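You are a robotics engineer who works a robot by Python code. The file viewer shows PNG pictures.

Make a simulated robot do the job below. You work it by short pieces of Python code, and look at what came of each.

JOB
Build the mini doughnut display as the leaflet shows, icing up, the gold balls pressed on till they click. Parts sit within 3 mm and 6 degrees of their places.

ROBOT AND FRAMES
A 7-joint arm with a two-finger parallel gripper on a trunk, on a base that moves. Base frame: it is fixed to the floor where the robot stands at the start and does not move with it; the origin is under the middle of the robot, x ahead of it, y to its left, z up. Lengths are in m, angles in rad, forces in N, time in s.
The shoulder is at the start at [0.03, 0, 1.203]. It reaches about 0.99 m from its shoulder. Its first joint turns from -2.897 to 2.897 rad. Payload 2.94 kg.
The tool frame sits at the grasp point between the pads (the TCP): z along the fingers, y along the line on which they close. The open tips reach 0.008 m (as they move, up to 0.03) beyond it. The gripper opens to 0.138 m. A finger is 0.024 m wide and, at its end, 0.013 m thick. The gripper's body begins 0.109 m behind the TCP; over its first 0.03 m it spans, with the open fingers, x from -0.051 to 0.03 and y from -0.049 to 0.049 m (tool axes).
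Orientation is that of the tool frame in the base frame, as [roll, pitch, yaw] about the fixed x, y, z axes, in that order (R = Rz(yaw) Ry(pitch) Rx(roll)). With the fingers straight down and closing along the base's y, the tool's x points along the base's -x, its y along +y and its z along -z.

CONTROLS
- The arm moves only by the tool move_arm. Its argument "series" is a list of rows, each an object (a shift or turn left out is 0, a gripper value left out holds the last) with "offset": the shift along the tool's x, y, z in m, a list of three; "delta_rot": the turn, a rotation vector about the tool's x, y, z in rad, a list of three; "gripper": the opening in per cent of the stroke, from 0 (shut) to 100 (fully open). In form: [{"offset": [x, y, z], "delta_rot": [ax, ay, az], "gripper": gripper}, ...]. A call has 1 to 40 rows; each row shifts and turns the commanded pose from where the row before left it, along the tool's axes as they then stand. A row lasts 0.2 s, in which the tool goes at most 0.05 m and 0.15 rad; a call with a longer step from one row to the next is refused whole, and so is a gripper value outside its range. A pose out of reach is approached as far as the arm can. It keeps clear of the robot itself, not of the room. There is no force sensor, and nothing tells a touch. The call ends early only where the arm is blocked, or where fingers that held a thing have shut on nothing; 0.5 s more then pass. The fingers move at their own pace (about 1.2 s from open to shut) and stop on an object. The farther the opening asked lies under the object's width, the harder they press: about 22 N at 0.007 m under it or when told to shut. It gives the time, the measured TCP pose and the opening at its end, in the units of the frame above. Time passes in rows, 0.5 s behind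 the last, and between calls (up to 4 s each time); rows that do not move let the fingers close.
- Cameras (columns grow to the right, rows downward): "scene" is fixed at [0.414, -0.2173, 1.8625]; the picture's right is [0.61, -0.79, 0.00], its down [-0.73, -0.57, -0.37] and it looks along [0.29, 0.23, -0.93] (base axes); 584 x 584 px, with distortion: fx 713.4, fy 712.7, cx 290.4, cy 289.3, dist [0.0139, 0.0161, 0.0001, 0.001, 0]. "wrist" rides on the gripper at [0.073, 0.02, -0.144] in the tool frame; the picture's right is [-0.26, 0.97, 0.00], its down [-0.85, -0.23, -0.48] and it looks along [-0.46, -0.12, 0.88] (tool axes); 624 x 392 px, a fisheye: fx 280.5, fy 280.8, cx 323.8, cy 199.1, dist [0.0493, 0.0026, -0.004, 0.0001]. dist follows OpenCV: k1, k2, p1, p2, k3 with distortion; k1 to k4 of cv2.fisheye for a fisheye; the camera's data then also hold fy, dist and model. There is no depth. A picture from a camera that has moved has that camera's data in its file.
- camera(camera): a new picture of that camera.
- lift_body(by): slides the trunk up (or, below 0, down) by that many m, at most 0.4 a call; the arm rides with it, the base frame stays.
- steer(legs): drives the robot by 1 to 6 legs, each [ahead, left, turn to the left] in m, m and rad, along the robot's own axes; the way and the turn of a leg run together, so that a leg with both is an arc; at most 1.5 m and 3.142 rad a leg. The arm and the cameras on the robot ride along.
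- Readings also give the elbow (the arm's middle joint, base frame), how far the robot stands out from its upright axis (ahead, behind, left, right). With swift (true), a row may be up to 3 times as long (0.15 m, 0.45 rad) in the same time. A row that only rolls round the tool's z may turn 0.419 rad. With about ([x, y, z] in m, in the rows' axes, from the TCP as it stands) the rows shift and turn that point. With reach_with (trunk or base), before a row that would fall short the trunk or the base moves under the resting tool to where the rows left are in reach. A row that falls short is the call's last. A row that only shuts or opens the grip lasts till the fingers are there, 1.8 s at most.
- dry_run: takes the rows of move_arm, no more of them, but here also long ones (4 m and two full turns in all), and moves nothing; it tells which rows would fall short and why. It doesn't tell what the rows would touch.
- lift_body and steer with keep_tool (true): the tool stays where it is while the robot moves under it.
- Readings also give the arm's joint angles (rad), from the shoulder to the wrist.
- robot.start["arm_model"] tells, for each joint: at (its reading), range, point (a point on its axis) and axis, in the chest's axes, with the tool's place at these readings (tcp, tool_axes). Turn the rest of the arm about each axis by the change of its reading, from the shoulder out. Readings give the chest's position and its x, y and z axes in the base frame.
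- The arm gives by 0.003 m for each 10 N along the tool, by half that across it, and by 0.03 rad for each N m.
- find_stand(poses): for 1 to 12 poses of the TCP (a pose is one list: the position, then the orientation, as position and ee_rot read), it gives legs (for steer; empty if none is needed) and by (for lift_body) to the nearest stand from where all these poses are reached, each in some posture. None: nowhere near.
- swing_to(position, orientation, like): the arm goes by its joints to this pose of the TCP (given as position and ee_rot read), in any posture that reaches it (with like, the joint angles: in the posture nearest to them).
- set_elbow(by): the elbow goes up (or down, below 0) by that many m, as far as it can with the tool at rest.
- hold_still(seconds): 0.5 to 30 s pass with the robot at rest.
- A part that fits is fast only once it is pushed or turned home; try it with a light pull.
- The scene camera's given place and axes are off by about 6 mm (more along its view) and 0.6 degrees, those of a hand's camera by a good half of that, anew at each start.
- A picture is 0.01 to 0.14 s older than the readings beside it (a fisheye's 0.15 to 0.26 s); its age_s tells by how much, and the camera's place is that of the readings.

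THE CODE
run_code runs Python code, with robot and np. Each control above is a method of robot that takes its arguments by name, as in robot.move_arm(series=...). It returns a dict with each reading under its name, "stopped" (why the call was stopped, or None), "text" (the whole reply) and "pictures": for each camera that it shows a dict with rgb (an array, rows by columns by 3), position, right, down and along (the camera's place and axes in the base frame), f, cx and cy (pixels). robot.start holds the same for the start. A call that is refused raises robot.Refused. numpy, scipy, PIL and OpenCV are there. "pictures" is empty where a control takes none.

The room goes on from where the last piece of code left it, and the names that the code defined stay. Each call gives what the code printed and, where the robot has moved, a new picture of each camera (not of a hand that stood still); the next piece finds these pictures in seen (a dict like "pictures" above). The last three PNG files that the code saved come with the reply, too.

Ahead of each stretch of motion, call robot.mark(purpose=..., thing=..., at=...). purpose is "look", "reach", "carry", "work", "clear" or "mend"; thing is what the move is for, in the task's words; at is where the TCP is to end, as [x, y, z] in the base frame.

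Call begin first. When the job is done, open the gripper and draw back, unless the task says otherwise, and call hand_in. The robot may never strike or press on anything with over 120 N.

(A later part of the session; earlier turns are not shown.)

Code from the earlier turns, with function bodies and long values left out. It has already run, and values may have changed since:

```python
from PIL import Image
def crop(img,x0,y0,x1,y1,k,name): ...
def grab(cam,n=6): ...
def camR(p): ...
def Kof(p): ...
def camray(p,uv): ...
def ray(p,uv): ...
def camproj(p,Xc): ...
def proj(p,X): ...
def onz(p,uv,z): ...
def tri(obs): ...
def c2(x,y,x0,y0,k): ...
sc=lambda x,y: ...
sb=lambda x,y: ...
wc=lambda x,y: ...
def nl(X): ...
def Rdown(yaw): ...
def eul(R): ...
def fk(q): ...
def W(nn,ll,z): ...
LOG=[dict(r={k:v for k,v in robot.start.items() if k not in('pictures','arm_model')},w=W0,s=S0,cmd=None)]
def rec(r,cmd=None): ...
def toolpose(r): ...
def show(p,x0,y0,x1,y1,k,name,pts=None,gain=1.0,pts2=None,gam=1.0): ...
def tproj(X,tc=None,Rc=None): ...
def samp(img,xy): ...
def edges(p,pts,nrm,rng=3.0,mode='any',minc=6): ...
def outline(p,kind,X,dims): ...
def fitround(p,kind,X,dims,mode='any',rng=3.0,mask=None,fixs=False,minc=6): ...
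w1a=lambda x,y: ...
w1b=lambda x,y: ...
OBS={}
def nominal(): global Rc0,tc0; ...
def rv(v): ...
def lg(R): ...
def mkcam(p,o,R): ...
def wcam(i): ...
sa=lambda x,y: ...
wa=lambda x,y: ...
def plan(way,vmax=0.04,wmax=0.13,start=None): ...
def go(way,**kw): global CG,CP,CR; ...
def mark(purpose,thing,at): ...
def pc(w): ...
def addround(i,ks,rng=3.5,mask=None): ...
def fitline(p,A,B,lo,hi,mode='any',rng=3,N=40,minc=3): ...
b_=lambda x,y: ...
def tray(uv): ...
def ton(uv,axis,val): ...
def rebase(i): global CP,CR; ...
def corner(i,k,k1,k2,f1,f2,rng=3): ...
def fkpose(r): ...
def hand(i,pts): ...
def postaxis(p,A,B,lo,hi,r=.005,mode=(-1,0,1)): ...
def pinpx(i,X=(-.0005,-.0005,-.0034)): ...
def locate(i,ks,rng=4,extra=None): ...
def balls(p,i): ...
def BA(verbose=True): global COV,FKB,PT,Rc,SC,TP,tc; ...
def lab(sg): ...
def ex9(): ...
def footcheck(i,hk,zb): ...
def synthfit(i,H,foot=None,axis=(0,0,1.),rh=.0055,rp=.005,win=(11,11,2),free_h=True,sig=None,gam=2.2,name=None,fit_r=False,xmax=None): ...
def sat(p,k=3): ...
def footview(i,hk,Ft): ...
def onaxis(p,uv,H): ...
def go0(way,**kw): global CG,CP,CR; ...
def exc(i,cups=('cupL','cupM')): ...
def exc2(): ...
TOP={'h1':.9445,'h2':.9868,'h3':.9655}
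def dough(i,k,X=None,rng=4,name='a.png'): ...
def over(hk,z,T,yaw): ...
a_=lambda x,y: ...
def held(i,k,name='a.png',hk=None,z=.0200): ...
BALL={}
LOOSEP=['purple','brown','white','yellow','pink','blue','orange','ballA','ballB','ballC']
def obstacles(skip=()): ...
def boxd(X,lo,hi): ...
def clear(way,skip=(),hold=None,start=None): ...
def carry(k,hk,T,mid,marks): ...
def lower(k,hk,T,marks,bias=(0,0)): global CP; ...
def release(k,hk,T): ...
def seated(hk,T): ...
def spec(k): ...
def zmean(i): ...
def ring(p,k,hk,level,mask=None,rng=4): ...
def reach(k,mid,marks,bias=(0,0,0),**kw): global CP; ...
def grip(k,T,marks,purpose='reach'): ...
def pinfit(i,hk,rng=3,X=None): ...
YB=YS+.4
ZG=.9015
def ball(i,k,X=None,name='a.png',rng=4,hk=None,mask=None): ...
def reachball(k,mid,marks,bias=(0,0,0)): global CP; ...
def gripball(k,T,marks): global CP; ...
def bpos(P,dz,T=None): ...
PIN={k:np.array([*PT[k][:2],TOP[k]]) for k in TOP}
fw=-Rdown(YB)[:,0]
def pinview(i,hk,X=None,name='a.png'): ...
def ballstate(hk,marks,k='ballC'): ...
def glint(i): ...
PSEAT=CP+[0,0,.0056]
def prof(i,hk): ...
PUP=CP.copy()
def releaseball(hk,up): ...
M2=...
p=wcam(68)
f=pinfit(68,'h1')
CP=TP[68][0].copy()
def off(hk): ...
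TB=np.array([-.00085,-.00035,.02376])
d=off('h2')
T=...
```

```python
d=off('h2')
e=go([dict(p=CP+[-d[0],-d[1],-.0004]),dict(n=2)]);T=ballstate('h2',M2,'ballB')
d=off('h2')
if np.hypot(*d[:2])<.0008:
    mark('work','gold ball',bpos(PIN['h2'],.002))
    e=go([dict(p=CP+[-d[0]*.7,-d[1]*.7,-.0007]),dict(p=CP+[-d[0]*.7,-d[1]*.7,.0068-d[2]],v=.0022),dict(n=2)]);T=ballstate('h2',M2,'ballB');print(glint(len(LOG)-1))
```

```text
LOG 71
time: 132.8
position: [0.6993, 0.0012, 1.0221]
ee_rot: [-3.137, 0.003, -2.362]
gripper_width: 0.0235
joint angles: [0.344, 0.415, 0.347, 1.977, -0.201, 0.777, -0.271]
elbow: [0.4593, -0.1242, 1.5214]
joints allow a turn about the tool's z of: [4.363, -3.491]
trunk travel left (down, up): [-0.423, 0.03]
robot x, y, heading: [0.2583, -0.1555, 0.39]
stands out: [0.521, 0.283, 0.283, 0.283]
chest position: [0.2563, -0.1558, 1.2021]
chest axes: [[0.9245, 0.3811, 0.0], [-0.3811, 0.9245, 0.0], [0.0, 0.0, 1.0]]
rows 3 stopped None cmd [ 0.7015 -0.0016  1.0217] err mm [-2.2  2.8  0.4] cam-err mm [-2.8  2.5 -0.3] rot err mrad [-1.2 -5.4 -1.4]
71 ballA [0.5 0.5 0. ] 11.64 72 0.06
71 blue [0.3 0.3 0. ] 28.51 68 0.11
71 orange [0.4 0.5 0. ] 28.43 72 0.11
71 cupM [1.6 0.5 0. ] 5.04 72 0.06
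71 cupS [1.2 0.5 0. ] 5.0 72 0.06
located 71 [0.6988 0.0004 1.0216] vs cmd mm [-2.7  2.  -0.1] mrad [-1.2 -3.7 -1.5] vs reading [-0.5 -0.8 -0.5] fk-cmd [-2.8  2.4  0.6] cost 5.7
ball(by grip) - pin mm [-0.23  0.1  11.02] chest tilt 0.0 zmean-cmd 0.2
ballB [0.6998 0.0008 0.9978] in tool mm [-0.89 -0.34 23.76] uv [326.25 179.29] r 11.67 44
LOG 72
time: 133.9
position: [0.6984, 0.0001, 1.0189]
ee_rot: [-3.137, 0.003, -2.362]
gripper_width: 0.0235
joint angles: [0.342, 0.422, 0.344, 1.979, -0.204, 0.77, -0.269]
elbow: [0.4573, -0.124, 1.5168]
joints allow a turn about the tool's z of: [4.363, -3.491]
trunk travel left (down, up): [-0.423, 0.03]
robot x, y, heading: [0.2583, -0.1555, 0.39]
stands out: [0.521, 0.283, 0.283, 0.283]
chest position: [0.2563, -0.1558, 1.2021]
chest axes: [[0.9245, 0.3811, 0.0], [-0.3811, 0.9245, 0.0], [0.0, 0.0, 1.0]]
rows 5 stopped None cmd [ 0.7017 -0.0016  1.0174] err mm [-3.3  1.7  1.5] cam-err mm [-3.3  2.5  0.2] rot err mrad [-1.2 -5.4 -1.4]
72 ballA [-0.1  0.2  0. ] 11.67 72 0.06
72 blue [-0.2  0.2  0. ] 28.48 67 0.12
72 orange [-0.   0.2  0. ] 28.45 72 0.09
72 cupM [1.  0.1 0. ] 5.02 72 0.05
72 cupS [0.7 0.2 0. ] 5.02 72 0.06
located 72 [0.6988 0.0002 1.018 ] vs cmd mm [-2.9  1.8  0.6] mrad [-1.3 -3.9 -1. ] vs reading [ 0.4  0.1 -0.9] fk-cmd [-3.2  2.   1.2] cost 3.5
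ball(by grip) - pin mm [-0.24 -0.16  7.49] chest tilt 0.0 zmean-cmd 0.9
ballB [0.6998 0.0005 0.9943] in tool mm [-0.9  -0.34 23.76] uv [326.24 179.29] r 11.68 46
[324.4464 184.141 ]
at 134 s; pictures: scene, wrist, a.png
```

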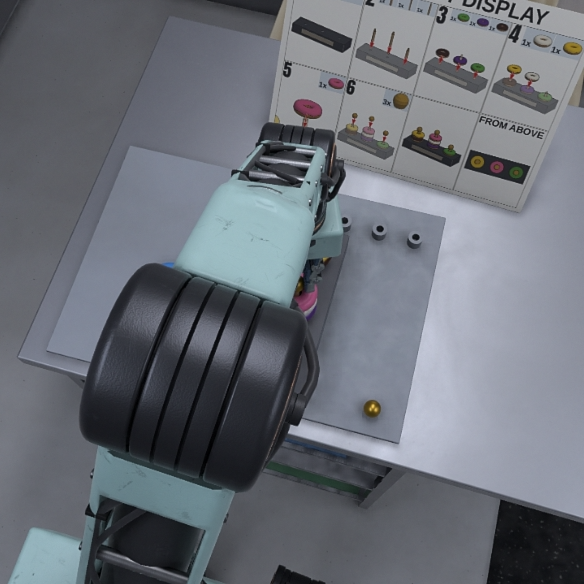

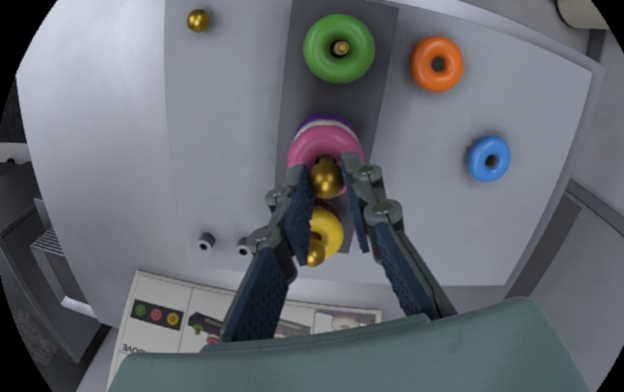

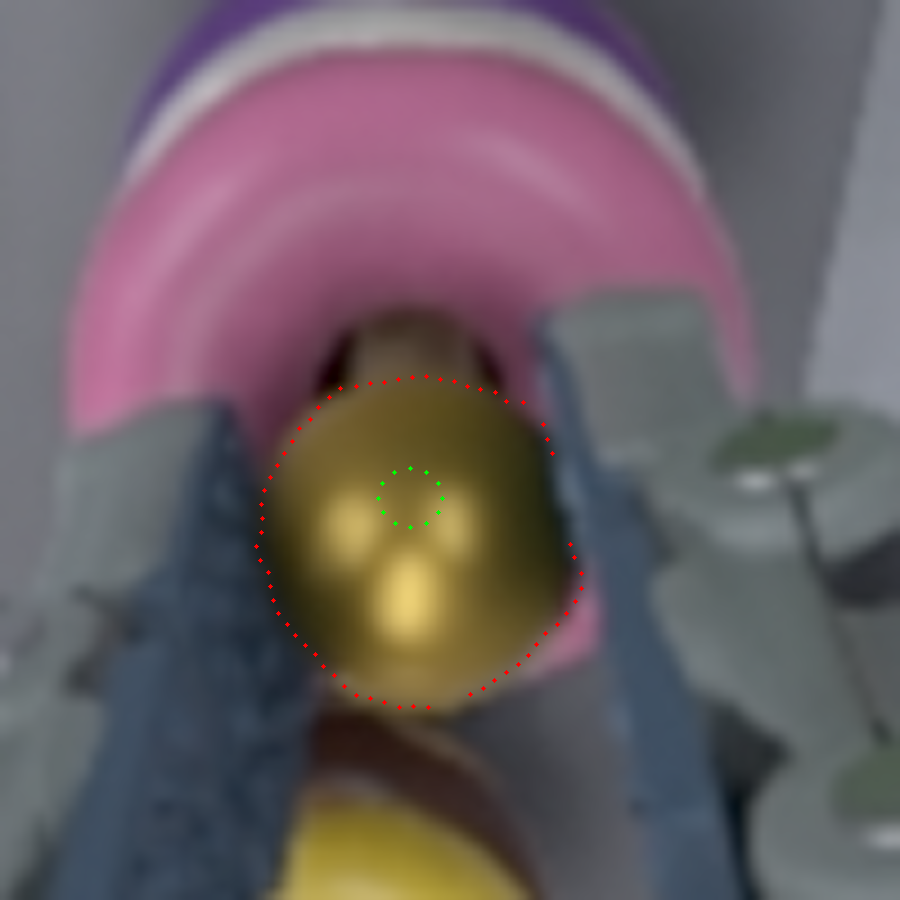

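```python
FREE=zmean(72)-CP[2]
e=go([dict(p=CP+[0,-.0002,-.0125],v=.0025),dict(n=2)]);T=ballstate('h2',M2,'ballB');print(glint(len(LOG)-1))
```

```text
LOG 73
time: 135.6
position: [0.6994, 0.0004, 1.0096]
ee_rot: [-3.134, 0.006, -2.36]
gripper_width: 0.0232
joint angles: [0.337, 0.438, 0.337, 1.99, -0.215, 0.742, -0.26]
elbow: [0.4649, -0.1203, 1.5135]
joints allow a turn about the tool's z of: [4.363, -3.491]
trunk travel left (down, up): [-0.423, 0.03]
robot x, y, heading: [0.2583, -0.1555, 0.39]
stands out: [0.52, 0.283, 0.283, 0.283]
chest position: [0.2557, -0.156, 1.2021]
chest axes: [[0.9245, 0.3811, 0.0007], [-0.3811, 0.9245, 0.0], [-0.0006, -0.0002, 1.0]]
rows 8 stopped None cmd [ 0.7017 -0.0018  1.0049] err mm [-2.3  2.2  4.7] cam-err mm [-3.7  2.6  4.9] rot err mrad [-1.2 -9.6  0.6]
73 ballA [0.  0.6 0. ] 11.58 70 0.1
73 blue [-0.  -0.6  0. ] 28.46 68 0.11
73 orange [ 0.2 -0.   0. ] 28.37 72 0.09
73 cupM [-0.1  0.2  0. ] 4.94 72 0.03
73 cupS [-0.3  0.3  0. ] 5.02 72 0.05
located 73 [ 0.699  -0.      1.0102] vs cmd mm [-2.7  1.8  5.3] mrad [-1.4 -7.7  0.1] vs reading [-0.4 -0.4  0.6] fk-cmd [-4.1  1.2  4.1] cost 4.9
ball(by grip) - pin mm [ 0.05 -0.34 -0.36] chest tilt 0.0007 zmean-cmd 4.9
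ballB [0.7007 0.0006 0.9864] in tool mm [-1.51 -0.56 23.76] uv [326.17 180.2 ] r 11.74 51
[324.3642 185.2031]
at 136 s; pictures: scene, wrist, a.png
```

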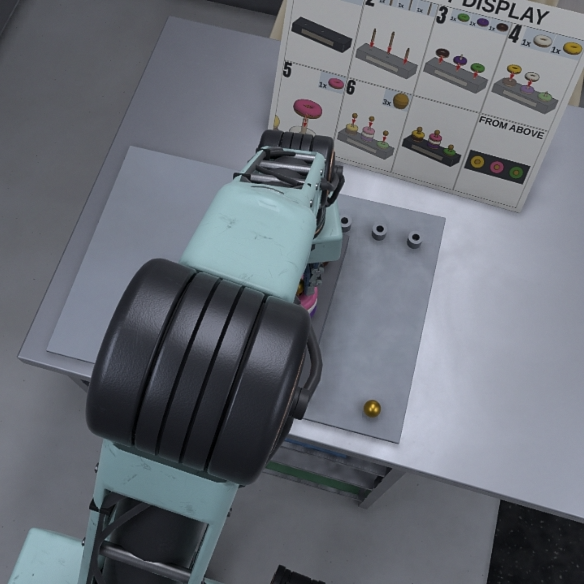

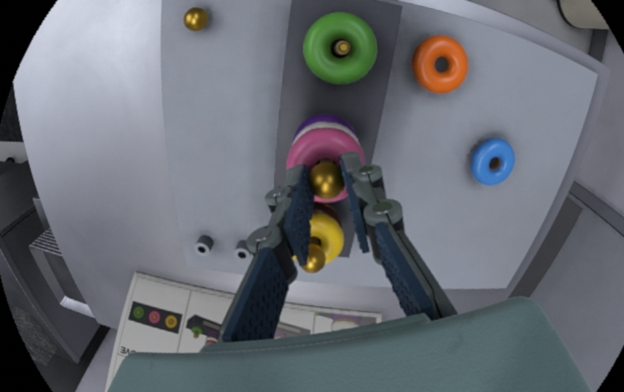

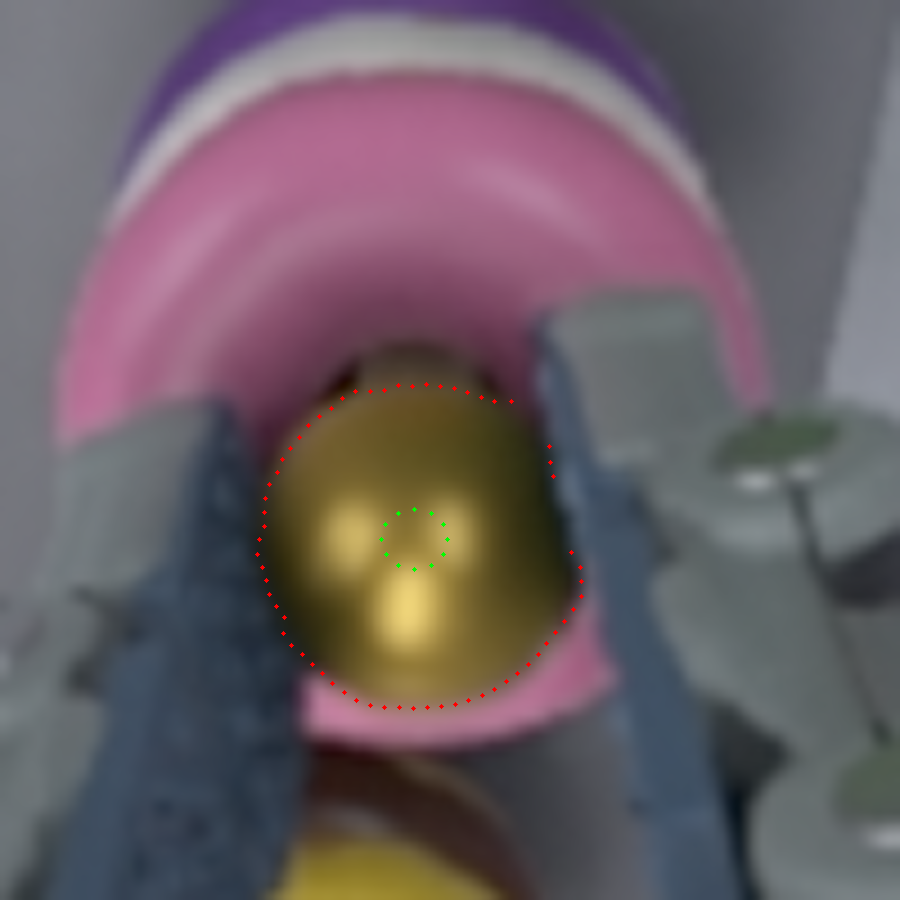

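```python
sd=Rdown(YB)[:,1]
def pulltest(hk,marks,k):
    global PSEAT,PUP
    PSEAT=CP+[0,0,zmean(len(LOG)-1)-CP[2]-FREE];PUP=PSEAT+[0,0,.0105]
    mark('work','gold ball',PUP+[0,0,.0025])
    go([dict(p=PUP,v=.004),dict(p=PUP+[0,0,.0025]+fw*.0022+sd*.0011),dict(n=2)]);T=ballstate(hk,marks,k);pinview(len(LOG)-1,hk,name='b.png')
pulltest('h2',M2,'ballB')
show(LOG[-1]['s'],270,255,330,325,12,'c.png',gam=.7)
```

```text
LOG 74
time: 137.3
position: [0.7005, 0.002, 1.0241]
ee_rot: [-3.14, 0.001, -2.359]
gripper_width: 0.0232
joint angles: [0.342, 0.419, 0.346, 1.967, -0.197, 0.785, -0.272]
elbow: [0.4604, -0.1219, 1.5148]
joints allow a turn about the tool's z of: [4.363, -3.491]
trunk travel left (down, up): [-0.423, 0.03]
robot x, y, heading: [0.2583, -0.1555, 0.39]
stands out: [0.524, 0.283, 0.283, 0.283]
chest position: [0.2565, -0.1559, 1.2021]
chest axes: [[0.9245, 0.3811, -0.0001], [-0.3811, 0.9245, 0.0002], [0.0002, -0.0001, 1.0]]
rows 7 stopped None cmd [0.7025 0.0005 1.022 ] err mm [-2.   1.5  2.1] cam-err mm [-1.2  2.   0.6] rot err mrad [-0.4 -1.8  1.6]
74 ballA [0.3 0.5 0. ] 11.62 72 0.07
74 blue [-0.8  1.2  0. ] 28.67 69 0.14
74 orange [-0.5  0.6  0. ] 28.56 72 0.11
74 cupM [0.1 1.  0. ] 4.97 72 0.05
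74 cupS [-0.   0.7  0. ] 4.91 72 0.06
located 74 [0.701  0.0018 1.0233] vs cmd mm [-1.5  1.3  1.2] mrad [-0.9 -1.6 -0.6] vs reading [ 0.5 -0.2 -0.8] fk-cmd [-2.   1.6  1.2] cost 7.2
ball(by grip) - pin mm [ 1.86  1.5  12.7 ] chest tilt -0.0001 zmean-cmd 1.3
ballB [0.703  0.0028 0.9995] in tool mm [-2.15 -0.67 23.76] uv [326.25 181.1 ] r 11.77 50
at 137 s; pictures: scene, wrist, a.png, b.png, c.png
```

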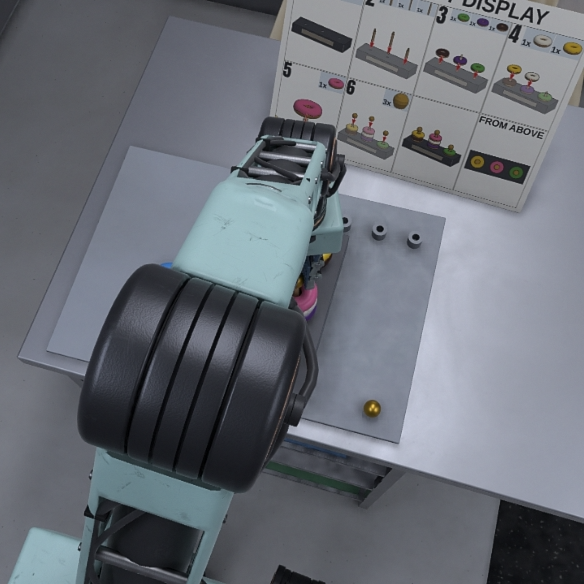

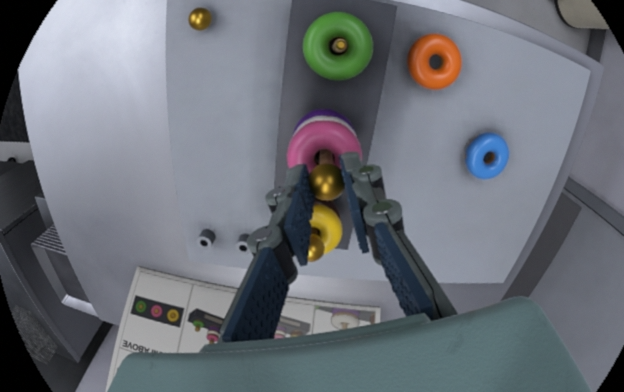

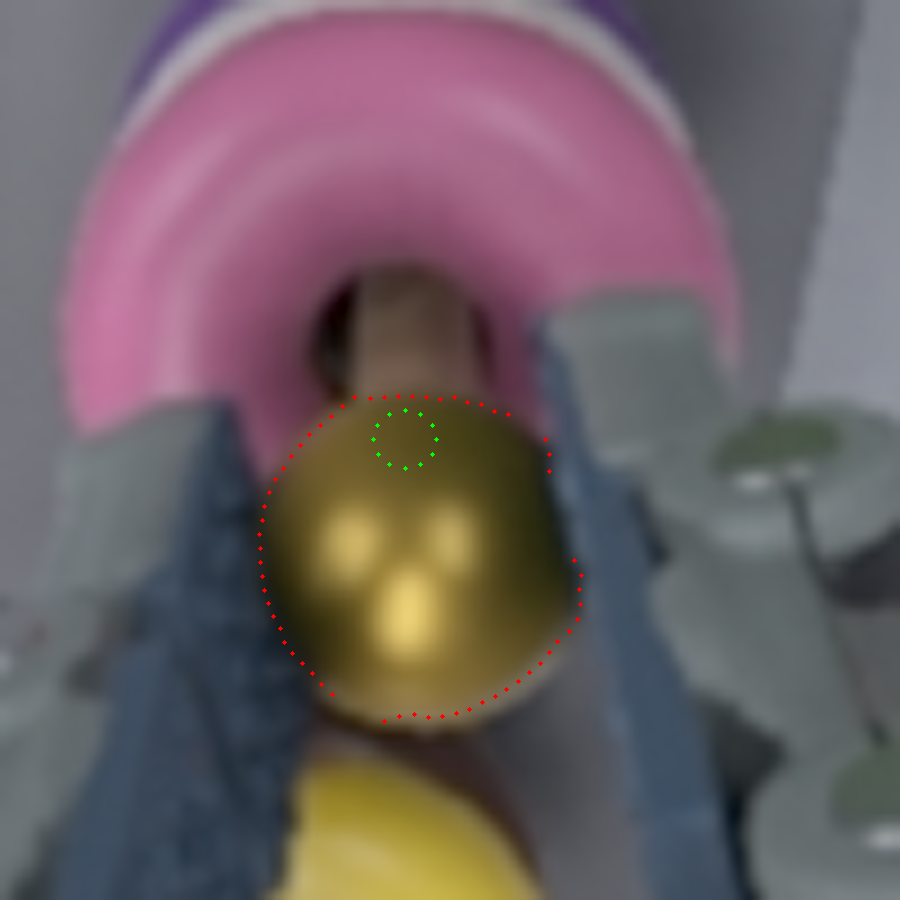

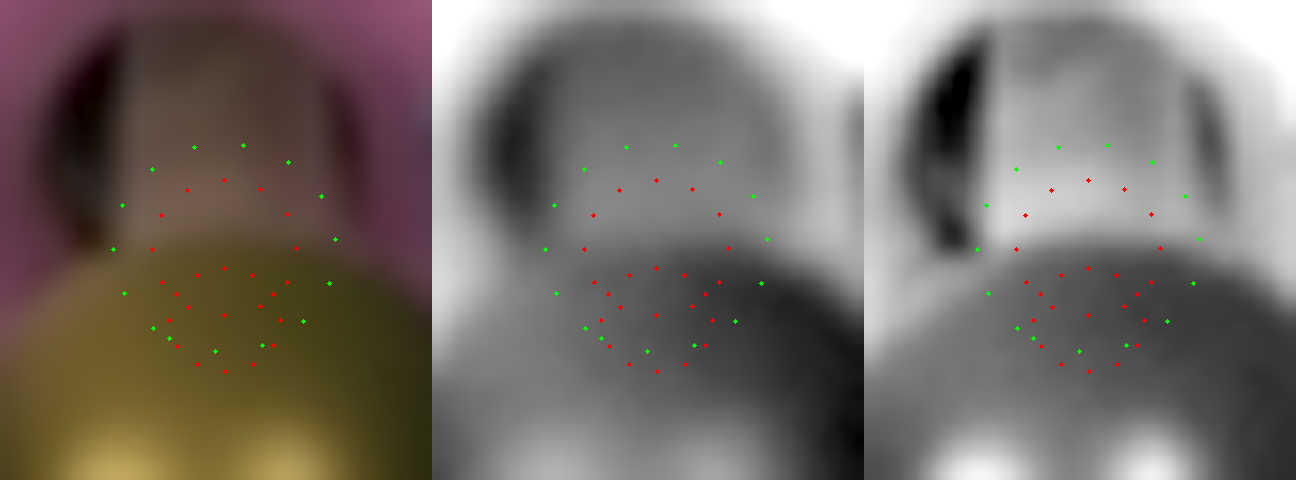

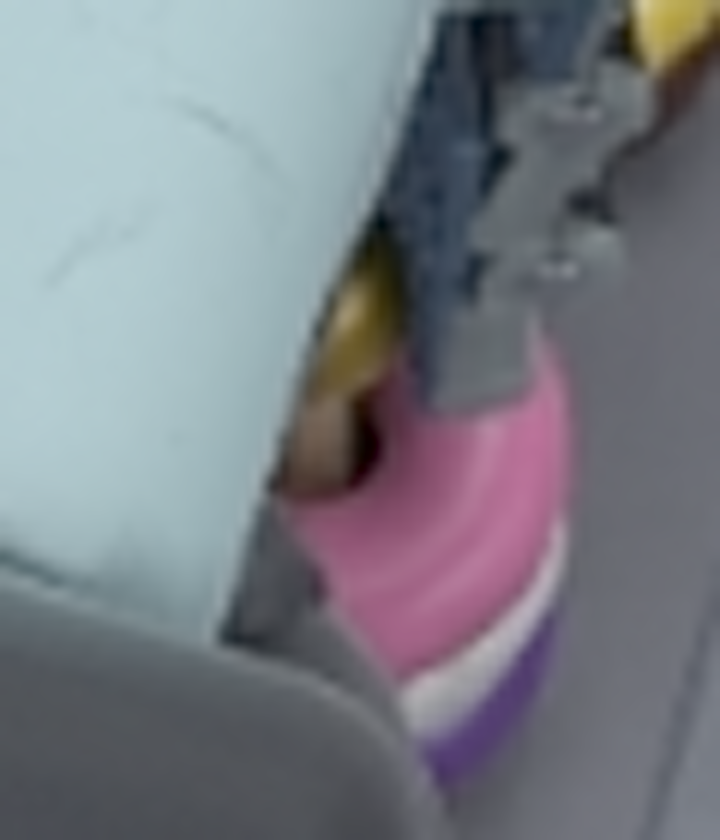

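```python
mark('work','gold ball',PSEAT)
e=go([dict(p=PUP),dict(p=PSEAT+[0,0,.001],v=.005),dict(p=PSEAT+[-.0001,-.0002,-.0045],v=.003),dict(n=2)]);T=ballstate('h2',M2,'ballB');print(glint(len(LOG)-1))
```

```text
LOG 75
time: 138.8
position: [0.6999, -0.0001, 1.0086]
ee_rot: [-3.141, 0.005, -2.361]
gripper_width: 0.0232
joint angles: [0.339, 0.443, 0.337, 1.981, -0.208, 0.747, -0.269]
elbow: [0.4653, -0.1225, 1.5167]
joints allow a turn about the tool's z of: [4.363, -3.491]
trunk travel left (down, up): [-0.423, 0.03]
robot x, y, heading: [0.2583, -0.1555, 0.39]
stands out: [0.522, 0.283, 0.283, 0.283]
chest position: [0.2557, -0.156, 1.2022]
chest axes: [[0.9245, 0.3811, 0.0007], [-0.3811, 0.9245, 0.0], [-0.0007, -0.0003, 1.0]]
rows 7 stopped None cmd [ 0.7016 -0.002   1.0045] err mm [-1.7  1.9  4.1] cam-err mm [-1.4  2.2  4.6] rot err mrad [ 3.1 -4.  -0.4]
75 ballA [-0.1 -0.2  0. ] 11.64 72 0.07
75 blue [-0.4 -0.5  0. ] 28.49 68 0.13
75 orange [-0.2 -0.3  0. ] 28.44 72 0.11
75 cupM [ 0.8 -0.2  0. ] 5.02 72 0.04
75 cupS [ 0.2 -0.2  0. ] 5.06 72 0.05
located 75 [0.7003 0.0005 1.0089] vs cmd mm [-1.3  2.5  4.4] mrad [ 3.2 -2.8 -0.7] vs reading [0.4 0.6 0.3] fk-cmd [-2.1  2.2  4.9] cost 4.3
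ball(by grip) - pin mm [ 1.17  0.25 -1.68] chest tilt 0.0007 zmean-cmd 4.5
ballB [0.7024 0.0016 0.9851] in tool mm [-2.22 -0.67 23.77] uv [326.27 181.18] r 11.83 53
[324.4146 186.0596]
at 139 s; pictures: scene, wrist, a.png
```

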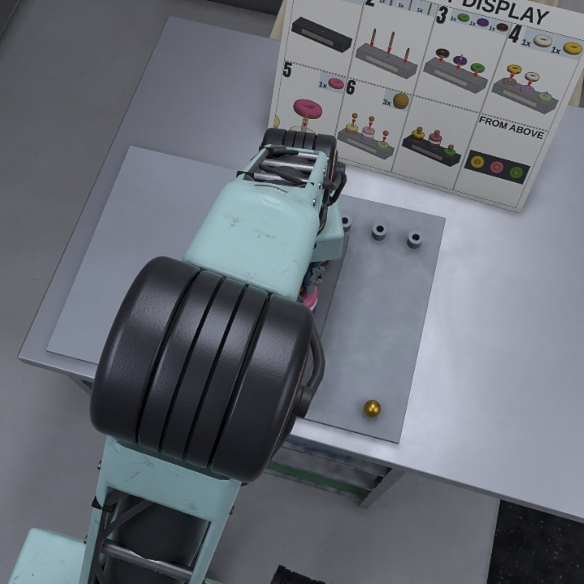

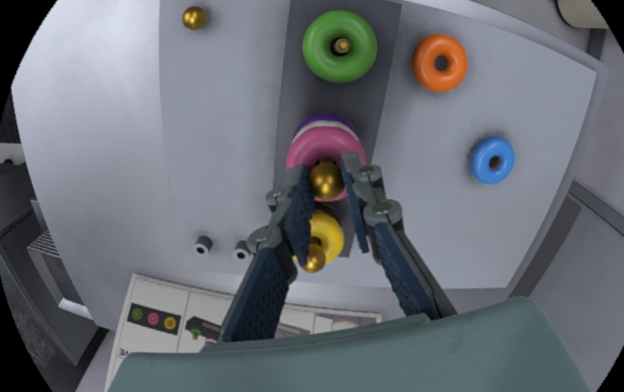

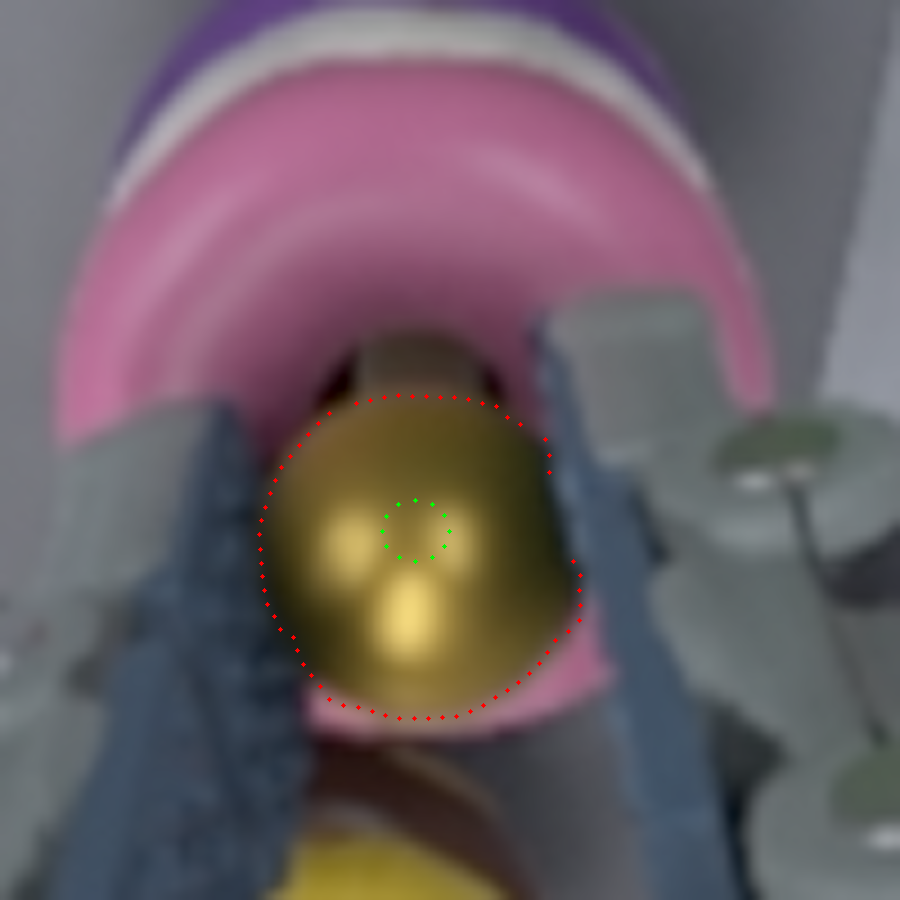

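```python
def releaseball(hk,up,sh=(0,0)):
    p0=CP+[sh[0],sh[1],up];zu=TOP[hk]+.054;BALL[hk]=1
    mark('clear','gold ball',[*p0[:2],zu])
    return go0([dict(p=p0),dict(g=pc(.042)),dict(p=[*p0[:2],zu],v=.02)])
releaseball('h2',.0033,(-.0006,-.0006))
_locate=locate
def locate(i,ks,rng=4,extra=None):
    try: _locate(i,ks,rng,extra)
    except ValueError: print('no landmark; pose from the readings',TP[i][0])
T=reachball('ballA',[dict(p=W(.61,-.325,1.035),v=.035),dict(p=W(.548,-.40,.982),v=.04)],['ballA'],bias=(-.0012,.001,.0005))
```

```text
rows 4 stopped None t 140.3 err mm [-0.1  1.  -0.4] width 0.0417
clearance mm {'h2': 8, 'ballA': 9}
every row is in reach
LOG 76
time: 142.6
position: [0.6559, -0.1689, 0.9037]
ee_rot: [-3.141, 0.005, -2.361]
gripper_width: 0.0417
joint angles: [0.634, 0.559, 0.195, 2.234, -0.279, 0.367, -0.595]
elbow: [0.4996, -0.19, 1.4913]
joints allow a turn about the tool's z of: [4.887, -3.142]
trunk travel left (down, up): [-0.423, 0.03]
robot x, y, heading: [0.2583, -0.1555, 0.39]
stands out: [0.417, 0.283, 0.283, 0.283]
chest position: [0.2562, -0.1558, 1.2026]
chest axes: [[0.9245, 0.3811, 0.0001], [-0.3811, 0.9245, -0.0001], [-0.0001, 0.0, 1.0]]
rows 11 stopped None cmd [ 0.6561 -0.1694  0.9025] err mm [-0.2  0.5  1.2] cam-err mm [-0.1 -0.5  1. ] rot err mrad [ 3.1 -4.  -0.4]
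76 ballA [0.7 1.3 0. ] 11.77 69 0.14
located 76 [ 0.6556 -0.1702  0.9035] vs cmd mm [-0.5 -0.8  1. ] mrad [ 3.5 -3.  -0.6] vs reading [-0.3 -1.3 -0.2] fk-cmd [-0.6  0.4  1.8] cost 5.1
ballA [ 0.656  -0.1693  0.8774] in tool mm [-0.81  0.35 26.1 ] uv [327.21 177.47] r 11.6 72
at 143 s; pictures: scene, wrist, a.png
```

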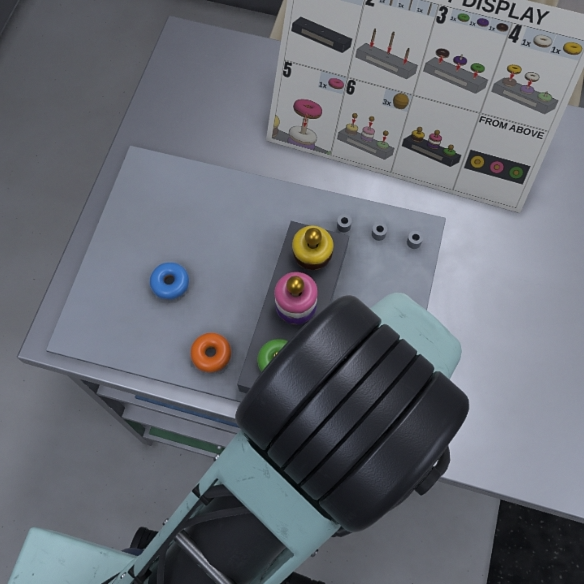

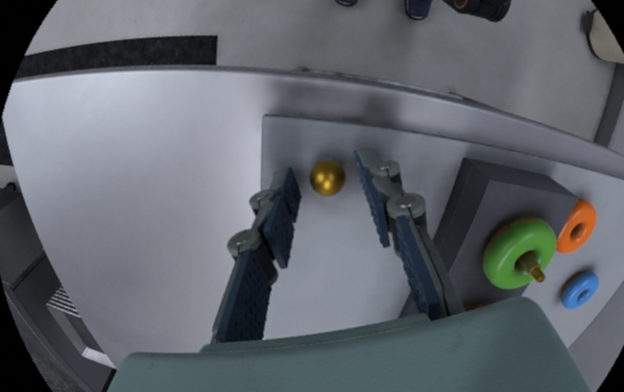

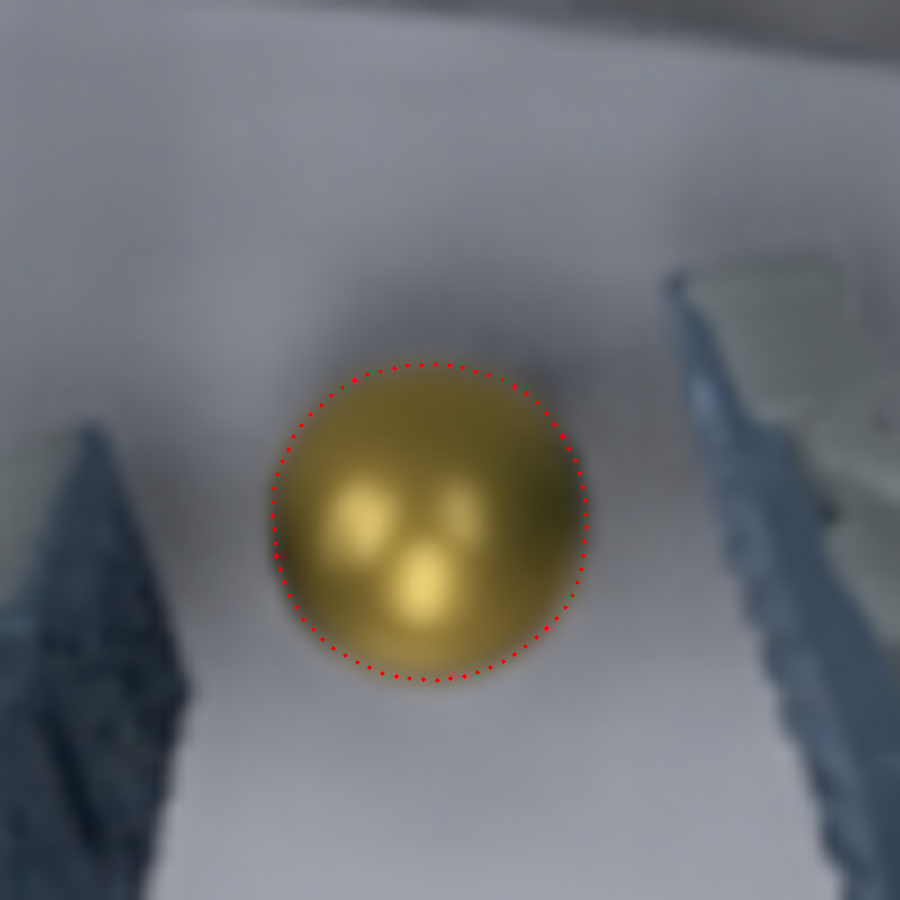

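```python
T=gripball('ballA',T,['orange','blue'])
print(LOG[-1]['r']['gripper_width'], CP, ZG)
```

```text
LOG 77
time: 143.6
position: [0.6551, -0.1665, 0.902]
ee_rot: [-3.141, 0.003, -2.359]
gripper_width: 0.0237
joint angles: [0.625, 0.562, 0.19, 2.239, -0.283, 0.358, -0.588]
elbow: [0.5015, -0.1921, 1.4926]
joints allow a turn about the tool's z of: [4.887, -3.142]
trunk travel left (down, up): [-0.423, 0.03]
robot x, y, heading: [0.2583, -0.1555, 0.39]
stands out: [0.416, 0.283, 0.283, 0.283]
chest position: [0.2563, -0.1558, 1.2026]
chest axes: [[0.9245, 0.3811, 0.0], [-0.3811, 0.9245, 0.0], [0.0, 0.0, 1.0]]
rows 3 stopped None cmd [ 0.6556 -0.1694  0.9015] err mm [-0.5  2.9  0.5] cam-err mm [-1.2  1.8  0.3] rot err mrad [ 1.7 -2.5  1.6]
77 orange [-0.3  0.6  0. ] 28.56 42 0.05
77 blue [-0.2  1.5  0. ] 27.77 57 0.14
located 77 [ 0.6547 -0.1672  0.9017] vs cmd mm [-1.   2.2  0.2] mrad [ 2.5 -2.9  0.4] vs reading [-0.4 -0.7 -0.3] fk-cmd [-1.4  2.   0.8] cost 3.6
z 0.9019554983025305
ballA [ 0.6552 -0.1668  0.8774] in tool mm [-0.54 -0.11 24.3 ] uv [326.44 178.38] r 11.61 62
0.0237 [ 0.6556 -0.1694  0.9015] 0.9015
at 144 s; pictures: scene, wrist, a.png
```

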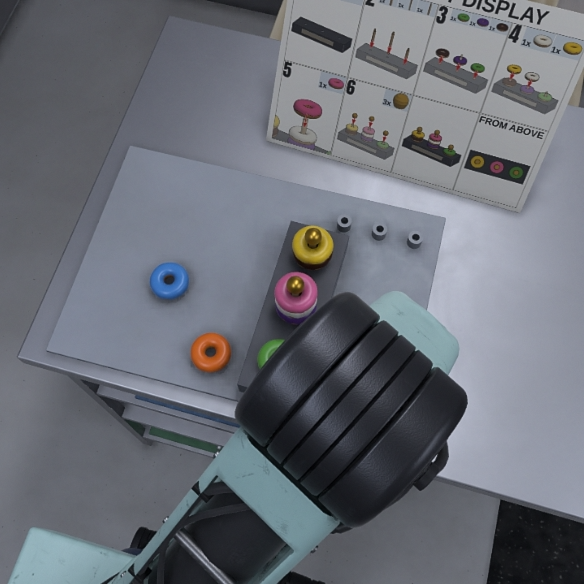

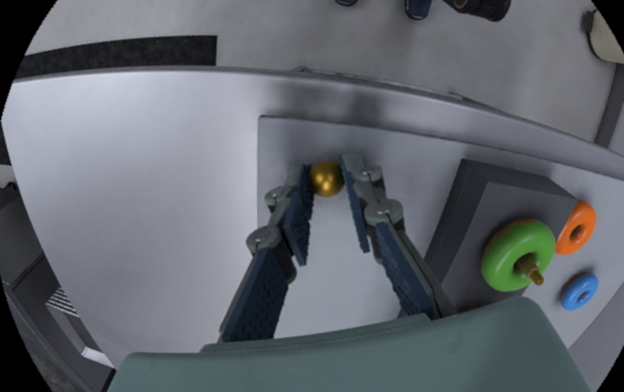

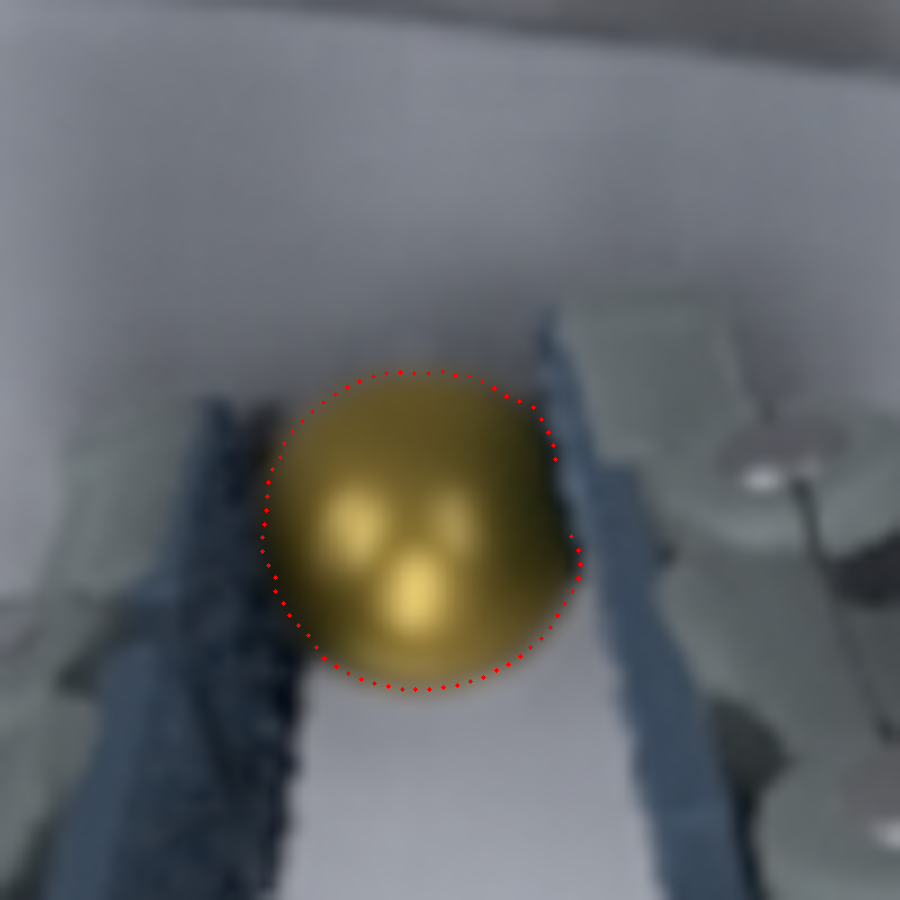

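```python
r=robot.camera(camera='wrist');print({k:v for k,v in r.items() if k not in('pictures','text')})
Image.fromarray(r['pictures']['wrist']['rgb']).crop((280,120,380,220)).resize((900,900),Image.BICUBIC).save('a.png')
print([ (j,LOG[j]['r']['gripper_width']) for j in range(56,78)])
print('TB prev',TB*1e3)
print(W(.539,-.41,.9),W(.56,-.27,.9),fw,sd)
s1=bpos(PIN['h1'],.021,T)+fw*.013;print(s1)
way=[dict(p=CP+[0,0,.006]),dict(p=CP+[0,0,.02]),dict(p=W(.543,-.395,.95)),dict(p=W(.553,-.36,.98)),dict(p=W(.565,-.31,.994)),dict(p=s1,v=.025),dict(n=2)]
clear(way,skip=('ballA',),hold=.012)
```

```text
{'stopped': None, 'taken': ''}
[(56, 0.0231), (57, 0.0231), (58, 0.0231), (59, 0.0231), (60, 0.0231), (61, 0.0231), (62, 0.0231), (63, 0.0231), (64, 0.0231), (65, 0.0231), (66, 0.0415), (67, 0.0235), (68, 0.0235), (69, 0.0235), (70, 0.0235), (71, 0.0235), (72, 0.0235), (73, 0.0232), (74, 0.0232), (75, 0.0232), (76, 0.0417), (77, 0.0237)]
TB prev [-0.85 -0.35 23.76]
[ 0.6557 -0.1694  0.9   ] [ 0.6209 -0.0322  0.9   ] [ 0.7102  0.704  -0.    ] [-0.704   0.7102  0.    ]
[ 0.6303 -0.0217  0.9898]
clearance mm {'h1': 11, 'h2': 28}
at 144 s; pictures: a.png
```

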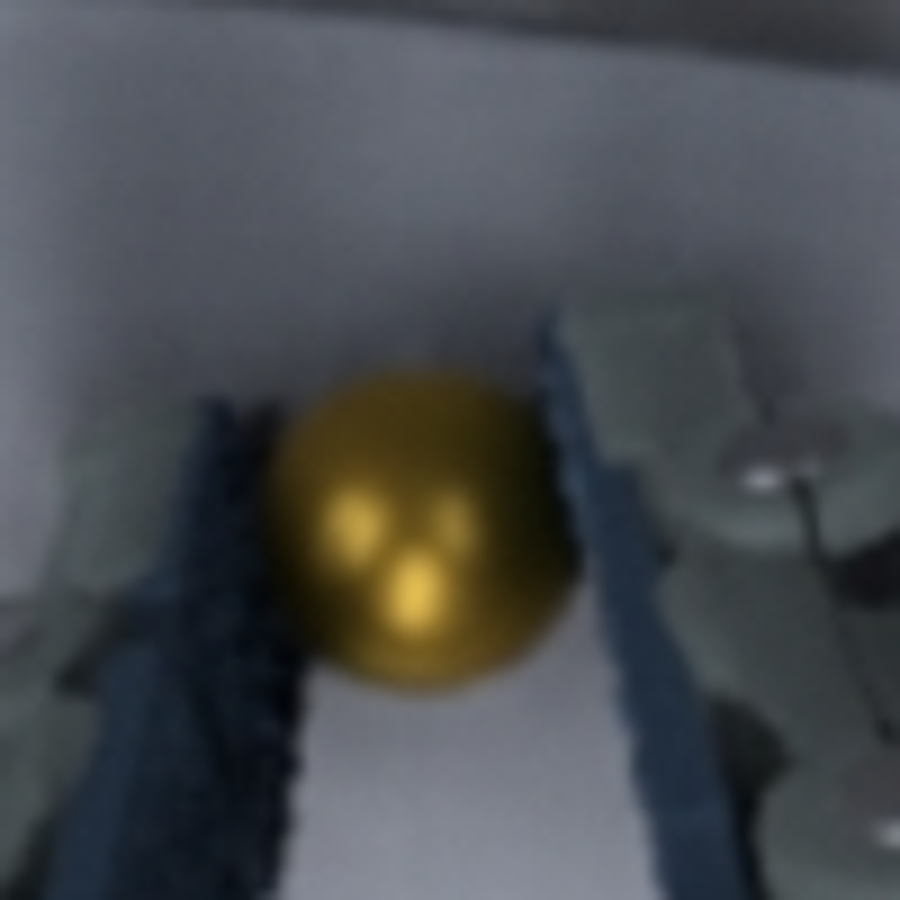

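```python
TB=T.copy();LOOSEP.remove('ballA'); mark('carry','gold ball',bpos(PIN['h1'],.002))
s1=bpos(PIN['h1'],.021)+fw*.013
way=[dict(p=CP+[0,0,.006]),dict(p=CP+[0,0,.02]),dict(p=W(.543,-.395,.95)),dict(p=W(.553,-.36,.98),v=.048),dict(p=W(.565,-.315,.993),v=.049),dict(p=s1,v=.025),dict(n=2)]
marks=['blue','orange']
if clear(way,hold=.012)>.002:
    e=go(way); i=len(LOG)-1; locate(i,marks); ball(i,'ballA',hand(i,TB)[0],hk='h1'); pinview(i,'h1',name='b.png')
```

```text
clearance mm {'h1': 11, 'h2': 28}
LOG 78
time: 145.8
position: [0.6289, -0.0208, 0.9874]
ee_rot: [-3.141, 0.003, -2.361]
gripper_width: 0.0237
joint angles: [0.342, 0.335, 0.326, 2.248, -0.19, 0.579, -0.264]
elbow: [0.4326, -0.1244, 1.5348]
joints allow a turn about the tool's z of: [4.538, -3.665]
trunk travel left (down, up): [-0.423, 0.03]
robot x, y, heading: [0.2583, -0.1555, 0.39]
stands out: [0.448, 0.283, 0.283, 0.283]
chest position: [0.2563, -0.1559, 1.2026]
chest axes: [[0.9245, 0.3811, 0.0001], [-0.3811, 0.9245, 0.0001], [0.0, -0.0002, 1.0]]
rows 10 stopped None cmd [ 0.6303 -0.0217  0.9898] err mm [-1.4  0.9 -2.4] cam-err mm [-0.6  0.1 -3.3] rot err mrad [ 1.7 -2.5 -0.4]
78 blue [1.1 0.3 0. ] 28.56 66 0.09
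78 orange [ 0.9 -0.2  0. ] 28.56 72 0.11
located 78 [ 0.6284 -0.0211  0.9869] vs cmd mm [-1.9  0.6 -2.9] mrad [ 2.9 -2.  -0.2] vs reading [-0.5 -0.3 -0.5] fk-cmd [-2.4  0.6 -2.9] cost 4.5
ballA [ 0.629  -0.0208  0.9626] in tool mm [-0.54 -0.22 24.3 ] uv [326.28 178.43] r 11.56 57
at 146 s; pictures: scene, wrist, a.png, b.png
```

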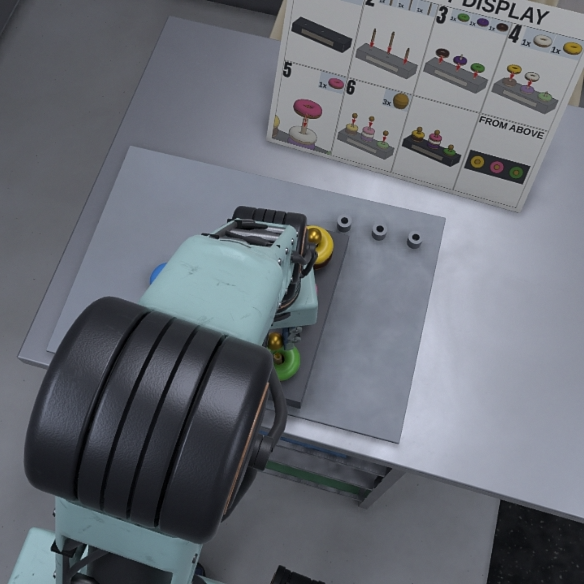

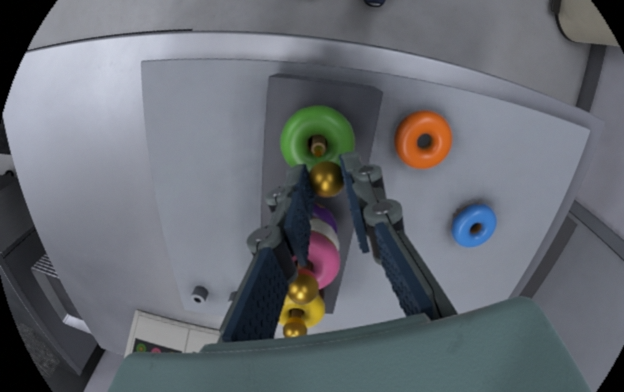

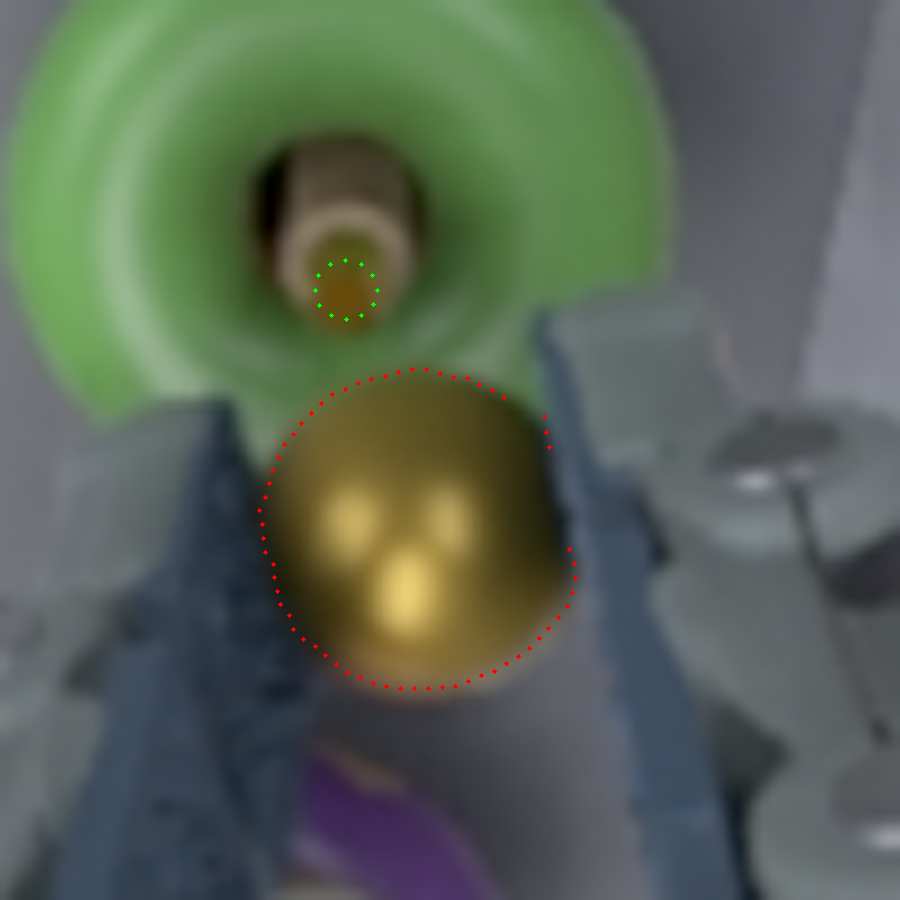

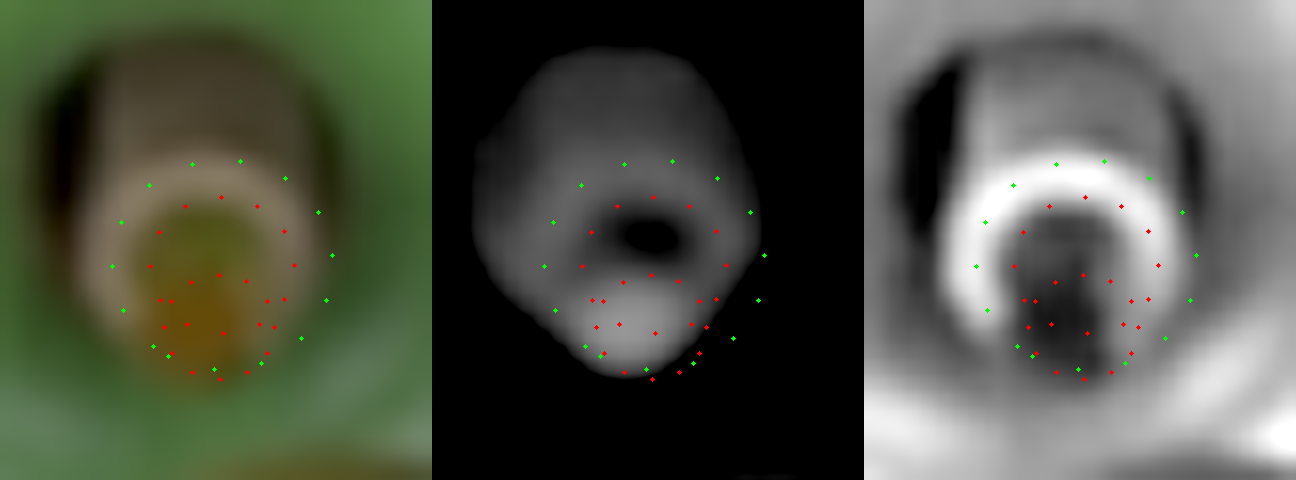

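```python
p=wcam(i);PIN0=PIN['h1'].copy()
PIN['h1']=onz(p,proj(p,PIN0)[0]+[-1.45,0.0],TOP['h1']);print(PIN['h1'],(PIN['h1']-PT['h1'])*1e3)
pinview(i,'h1',name='b.png')
print(off('h1')*1e3)
```

```text
[ 0.622  -0.0314  0.9445] [ 0.8421  0.3328 37.9657]
[ 6.8742 10.7052 18.0578]
at 146 s; pictures: b.png
```

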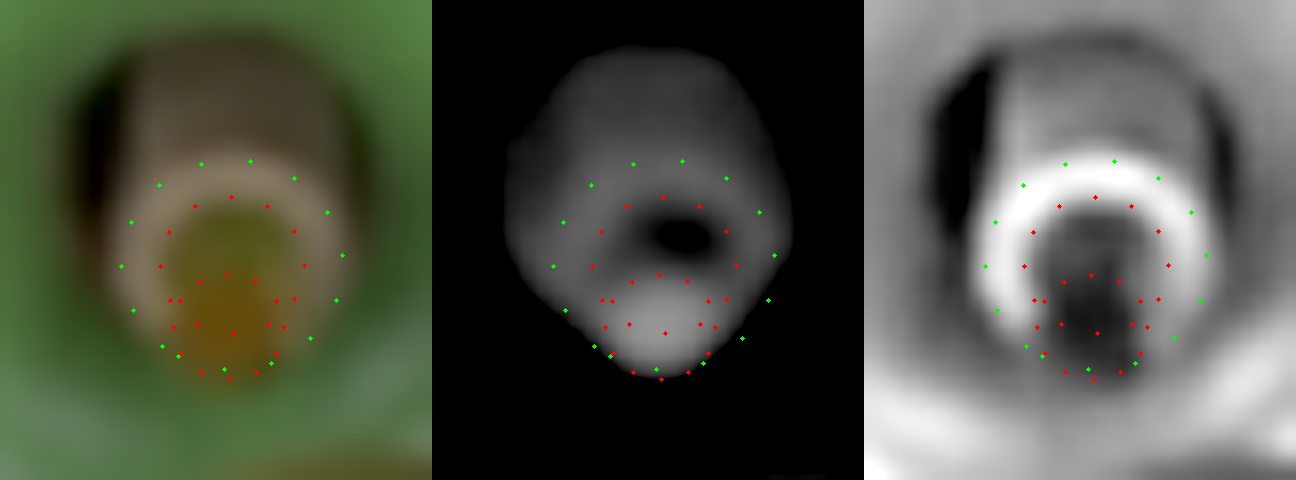

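```python
CP=TP[i][0].copy(); go([dict(p=bpos(PIN['h1'],.018)),dict(p=bpos(PIN['h1'],.0135),v=.003),dict(n=2)]); ballstate('h1',marks,'ballA')
print(off('h1')*1e3)
```

```text
LOG 79
time: 146.8
position: [0.6225, -0.0301, 0.9838]
ee_rot: [-3.141, 0.005, -2.361]
gripper_width: 0.0237
joint angles: [0.361, 0.326, 0.323, 2.276, -0.188, 0.559, -0.284]
elbow: [0.4283, -0.1283, 1.5334]
joints allow a turn about the tool's z of: [4.538, -3.491]
trunk travel left (down, up): [-0.423, 0.03]
robot x, y, heading: [0.2583, -0.1555, 0.39]
stands out: [0.439, 0.283, 0.283, 0.283]
chest position: [0.2563, -0.1558, 1.2026]
chest axes: [[0.9245, 0.3811, 0.0], [-0.3811, 0.9245, 0.0], [0.0, 0.0, 1.0]]
rows 5 stopped None cmd [ 0.6216 -0.0317  0.9823] err mm [0.9 1.6 1.5] cam-err mm [2.3 0.4 0.3] rot err mrad [ 3.1 -4.  -0.4]
79 blue [ 0.1 -0.4  0. ] 28.34 66 0.1
79 orange [ 0.3 -0.1  0. ] 28.42 72 0.1
located 79 [ 0.6229 -0.0304  0.9836] vs cmd mm [1.4 1.3 1.3] mrad [ 3.6 -3.3 -0.8] vs reading [ 0.4 -0.3 -0.2] fk-cmd [0.8 1.4 1.6] cost 3.1
ball(by grip) - pin mm [ 1.46  1.39 14.76] chest tilt 0.0 zmean-cmd 1.3
ballA [ 0.6233 -0.0299  0.9593] in tool mm [-0.49  0.09 24.3 ] uv [326.72 178.24] r 11.66 48
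[ 1.456   1.3859 14.7609]
at 147 s; pictures: scene, wrist, a.png
```

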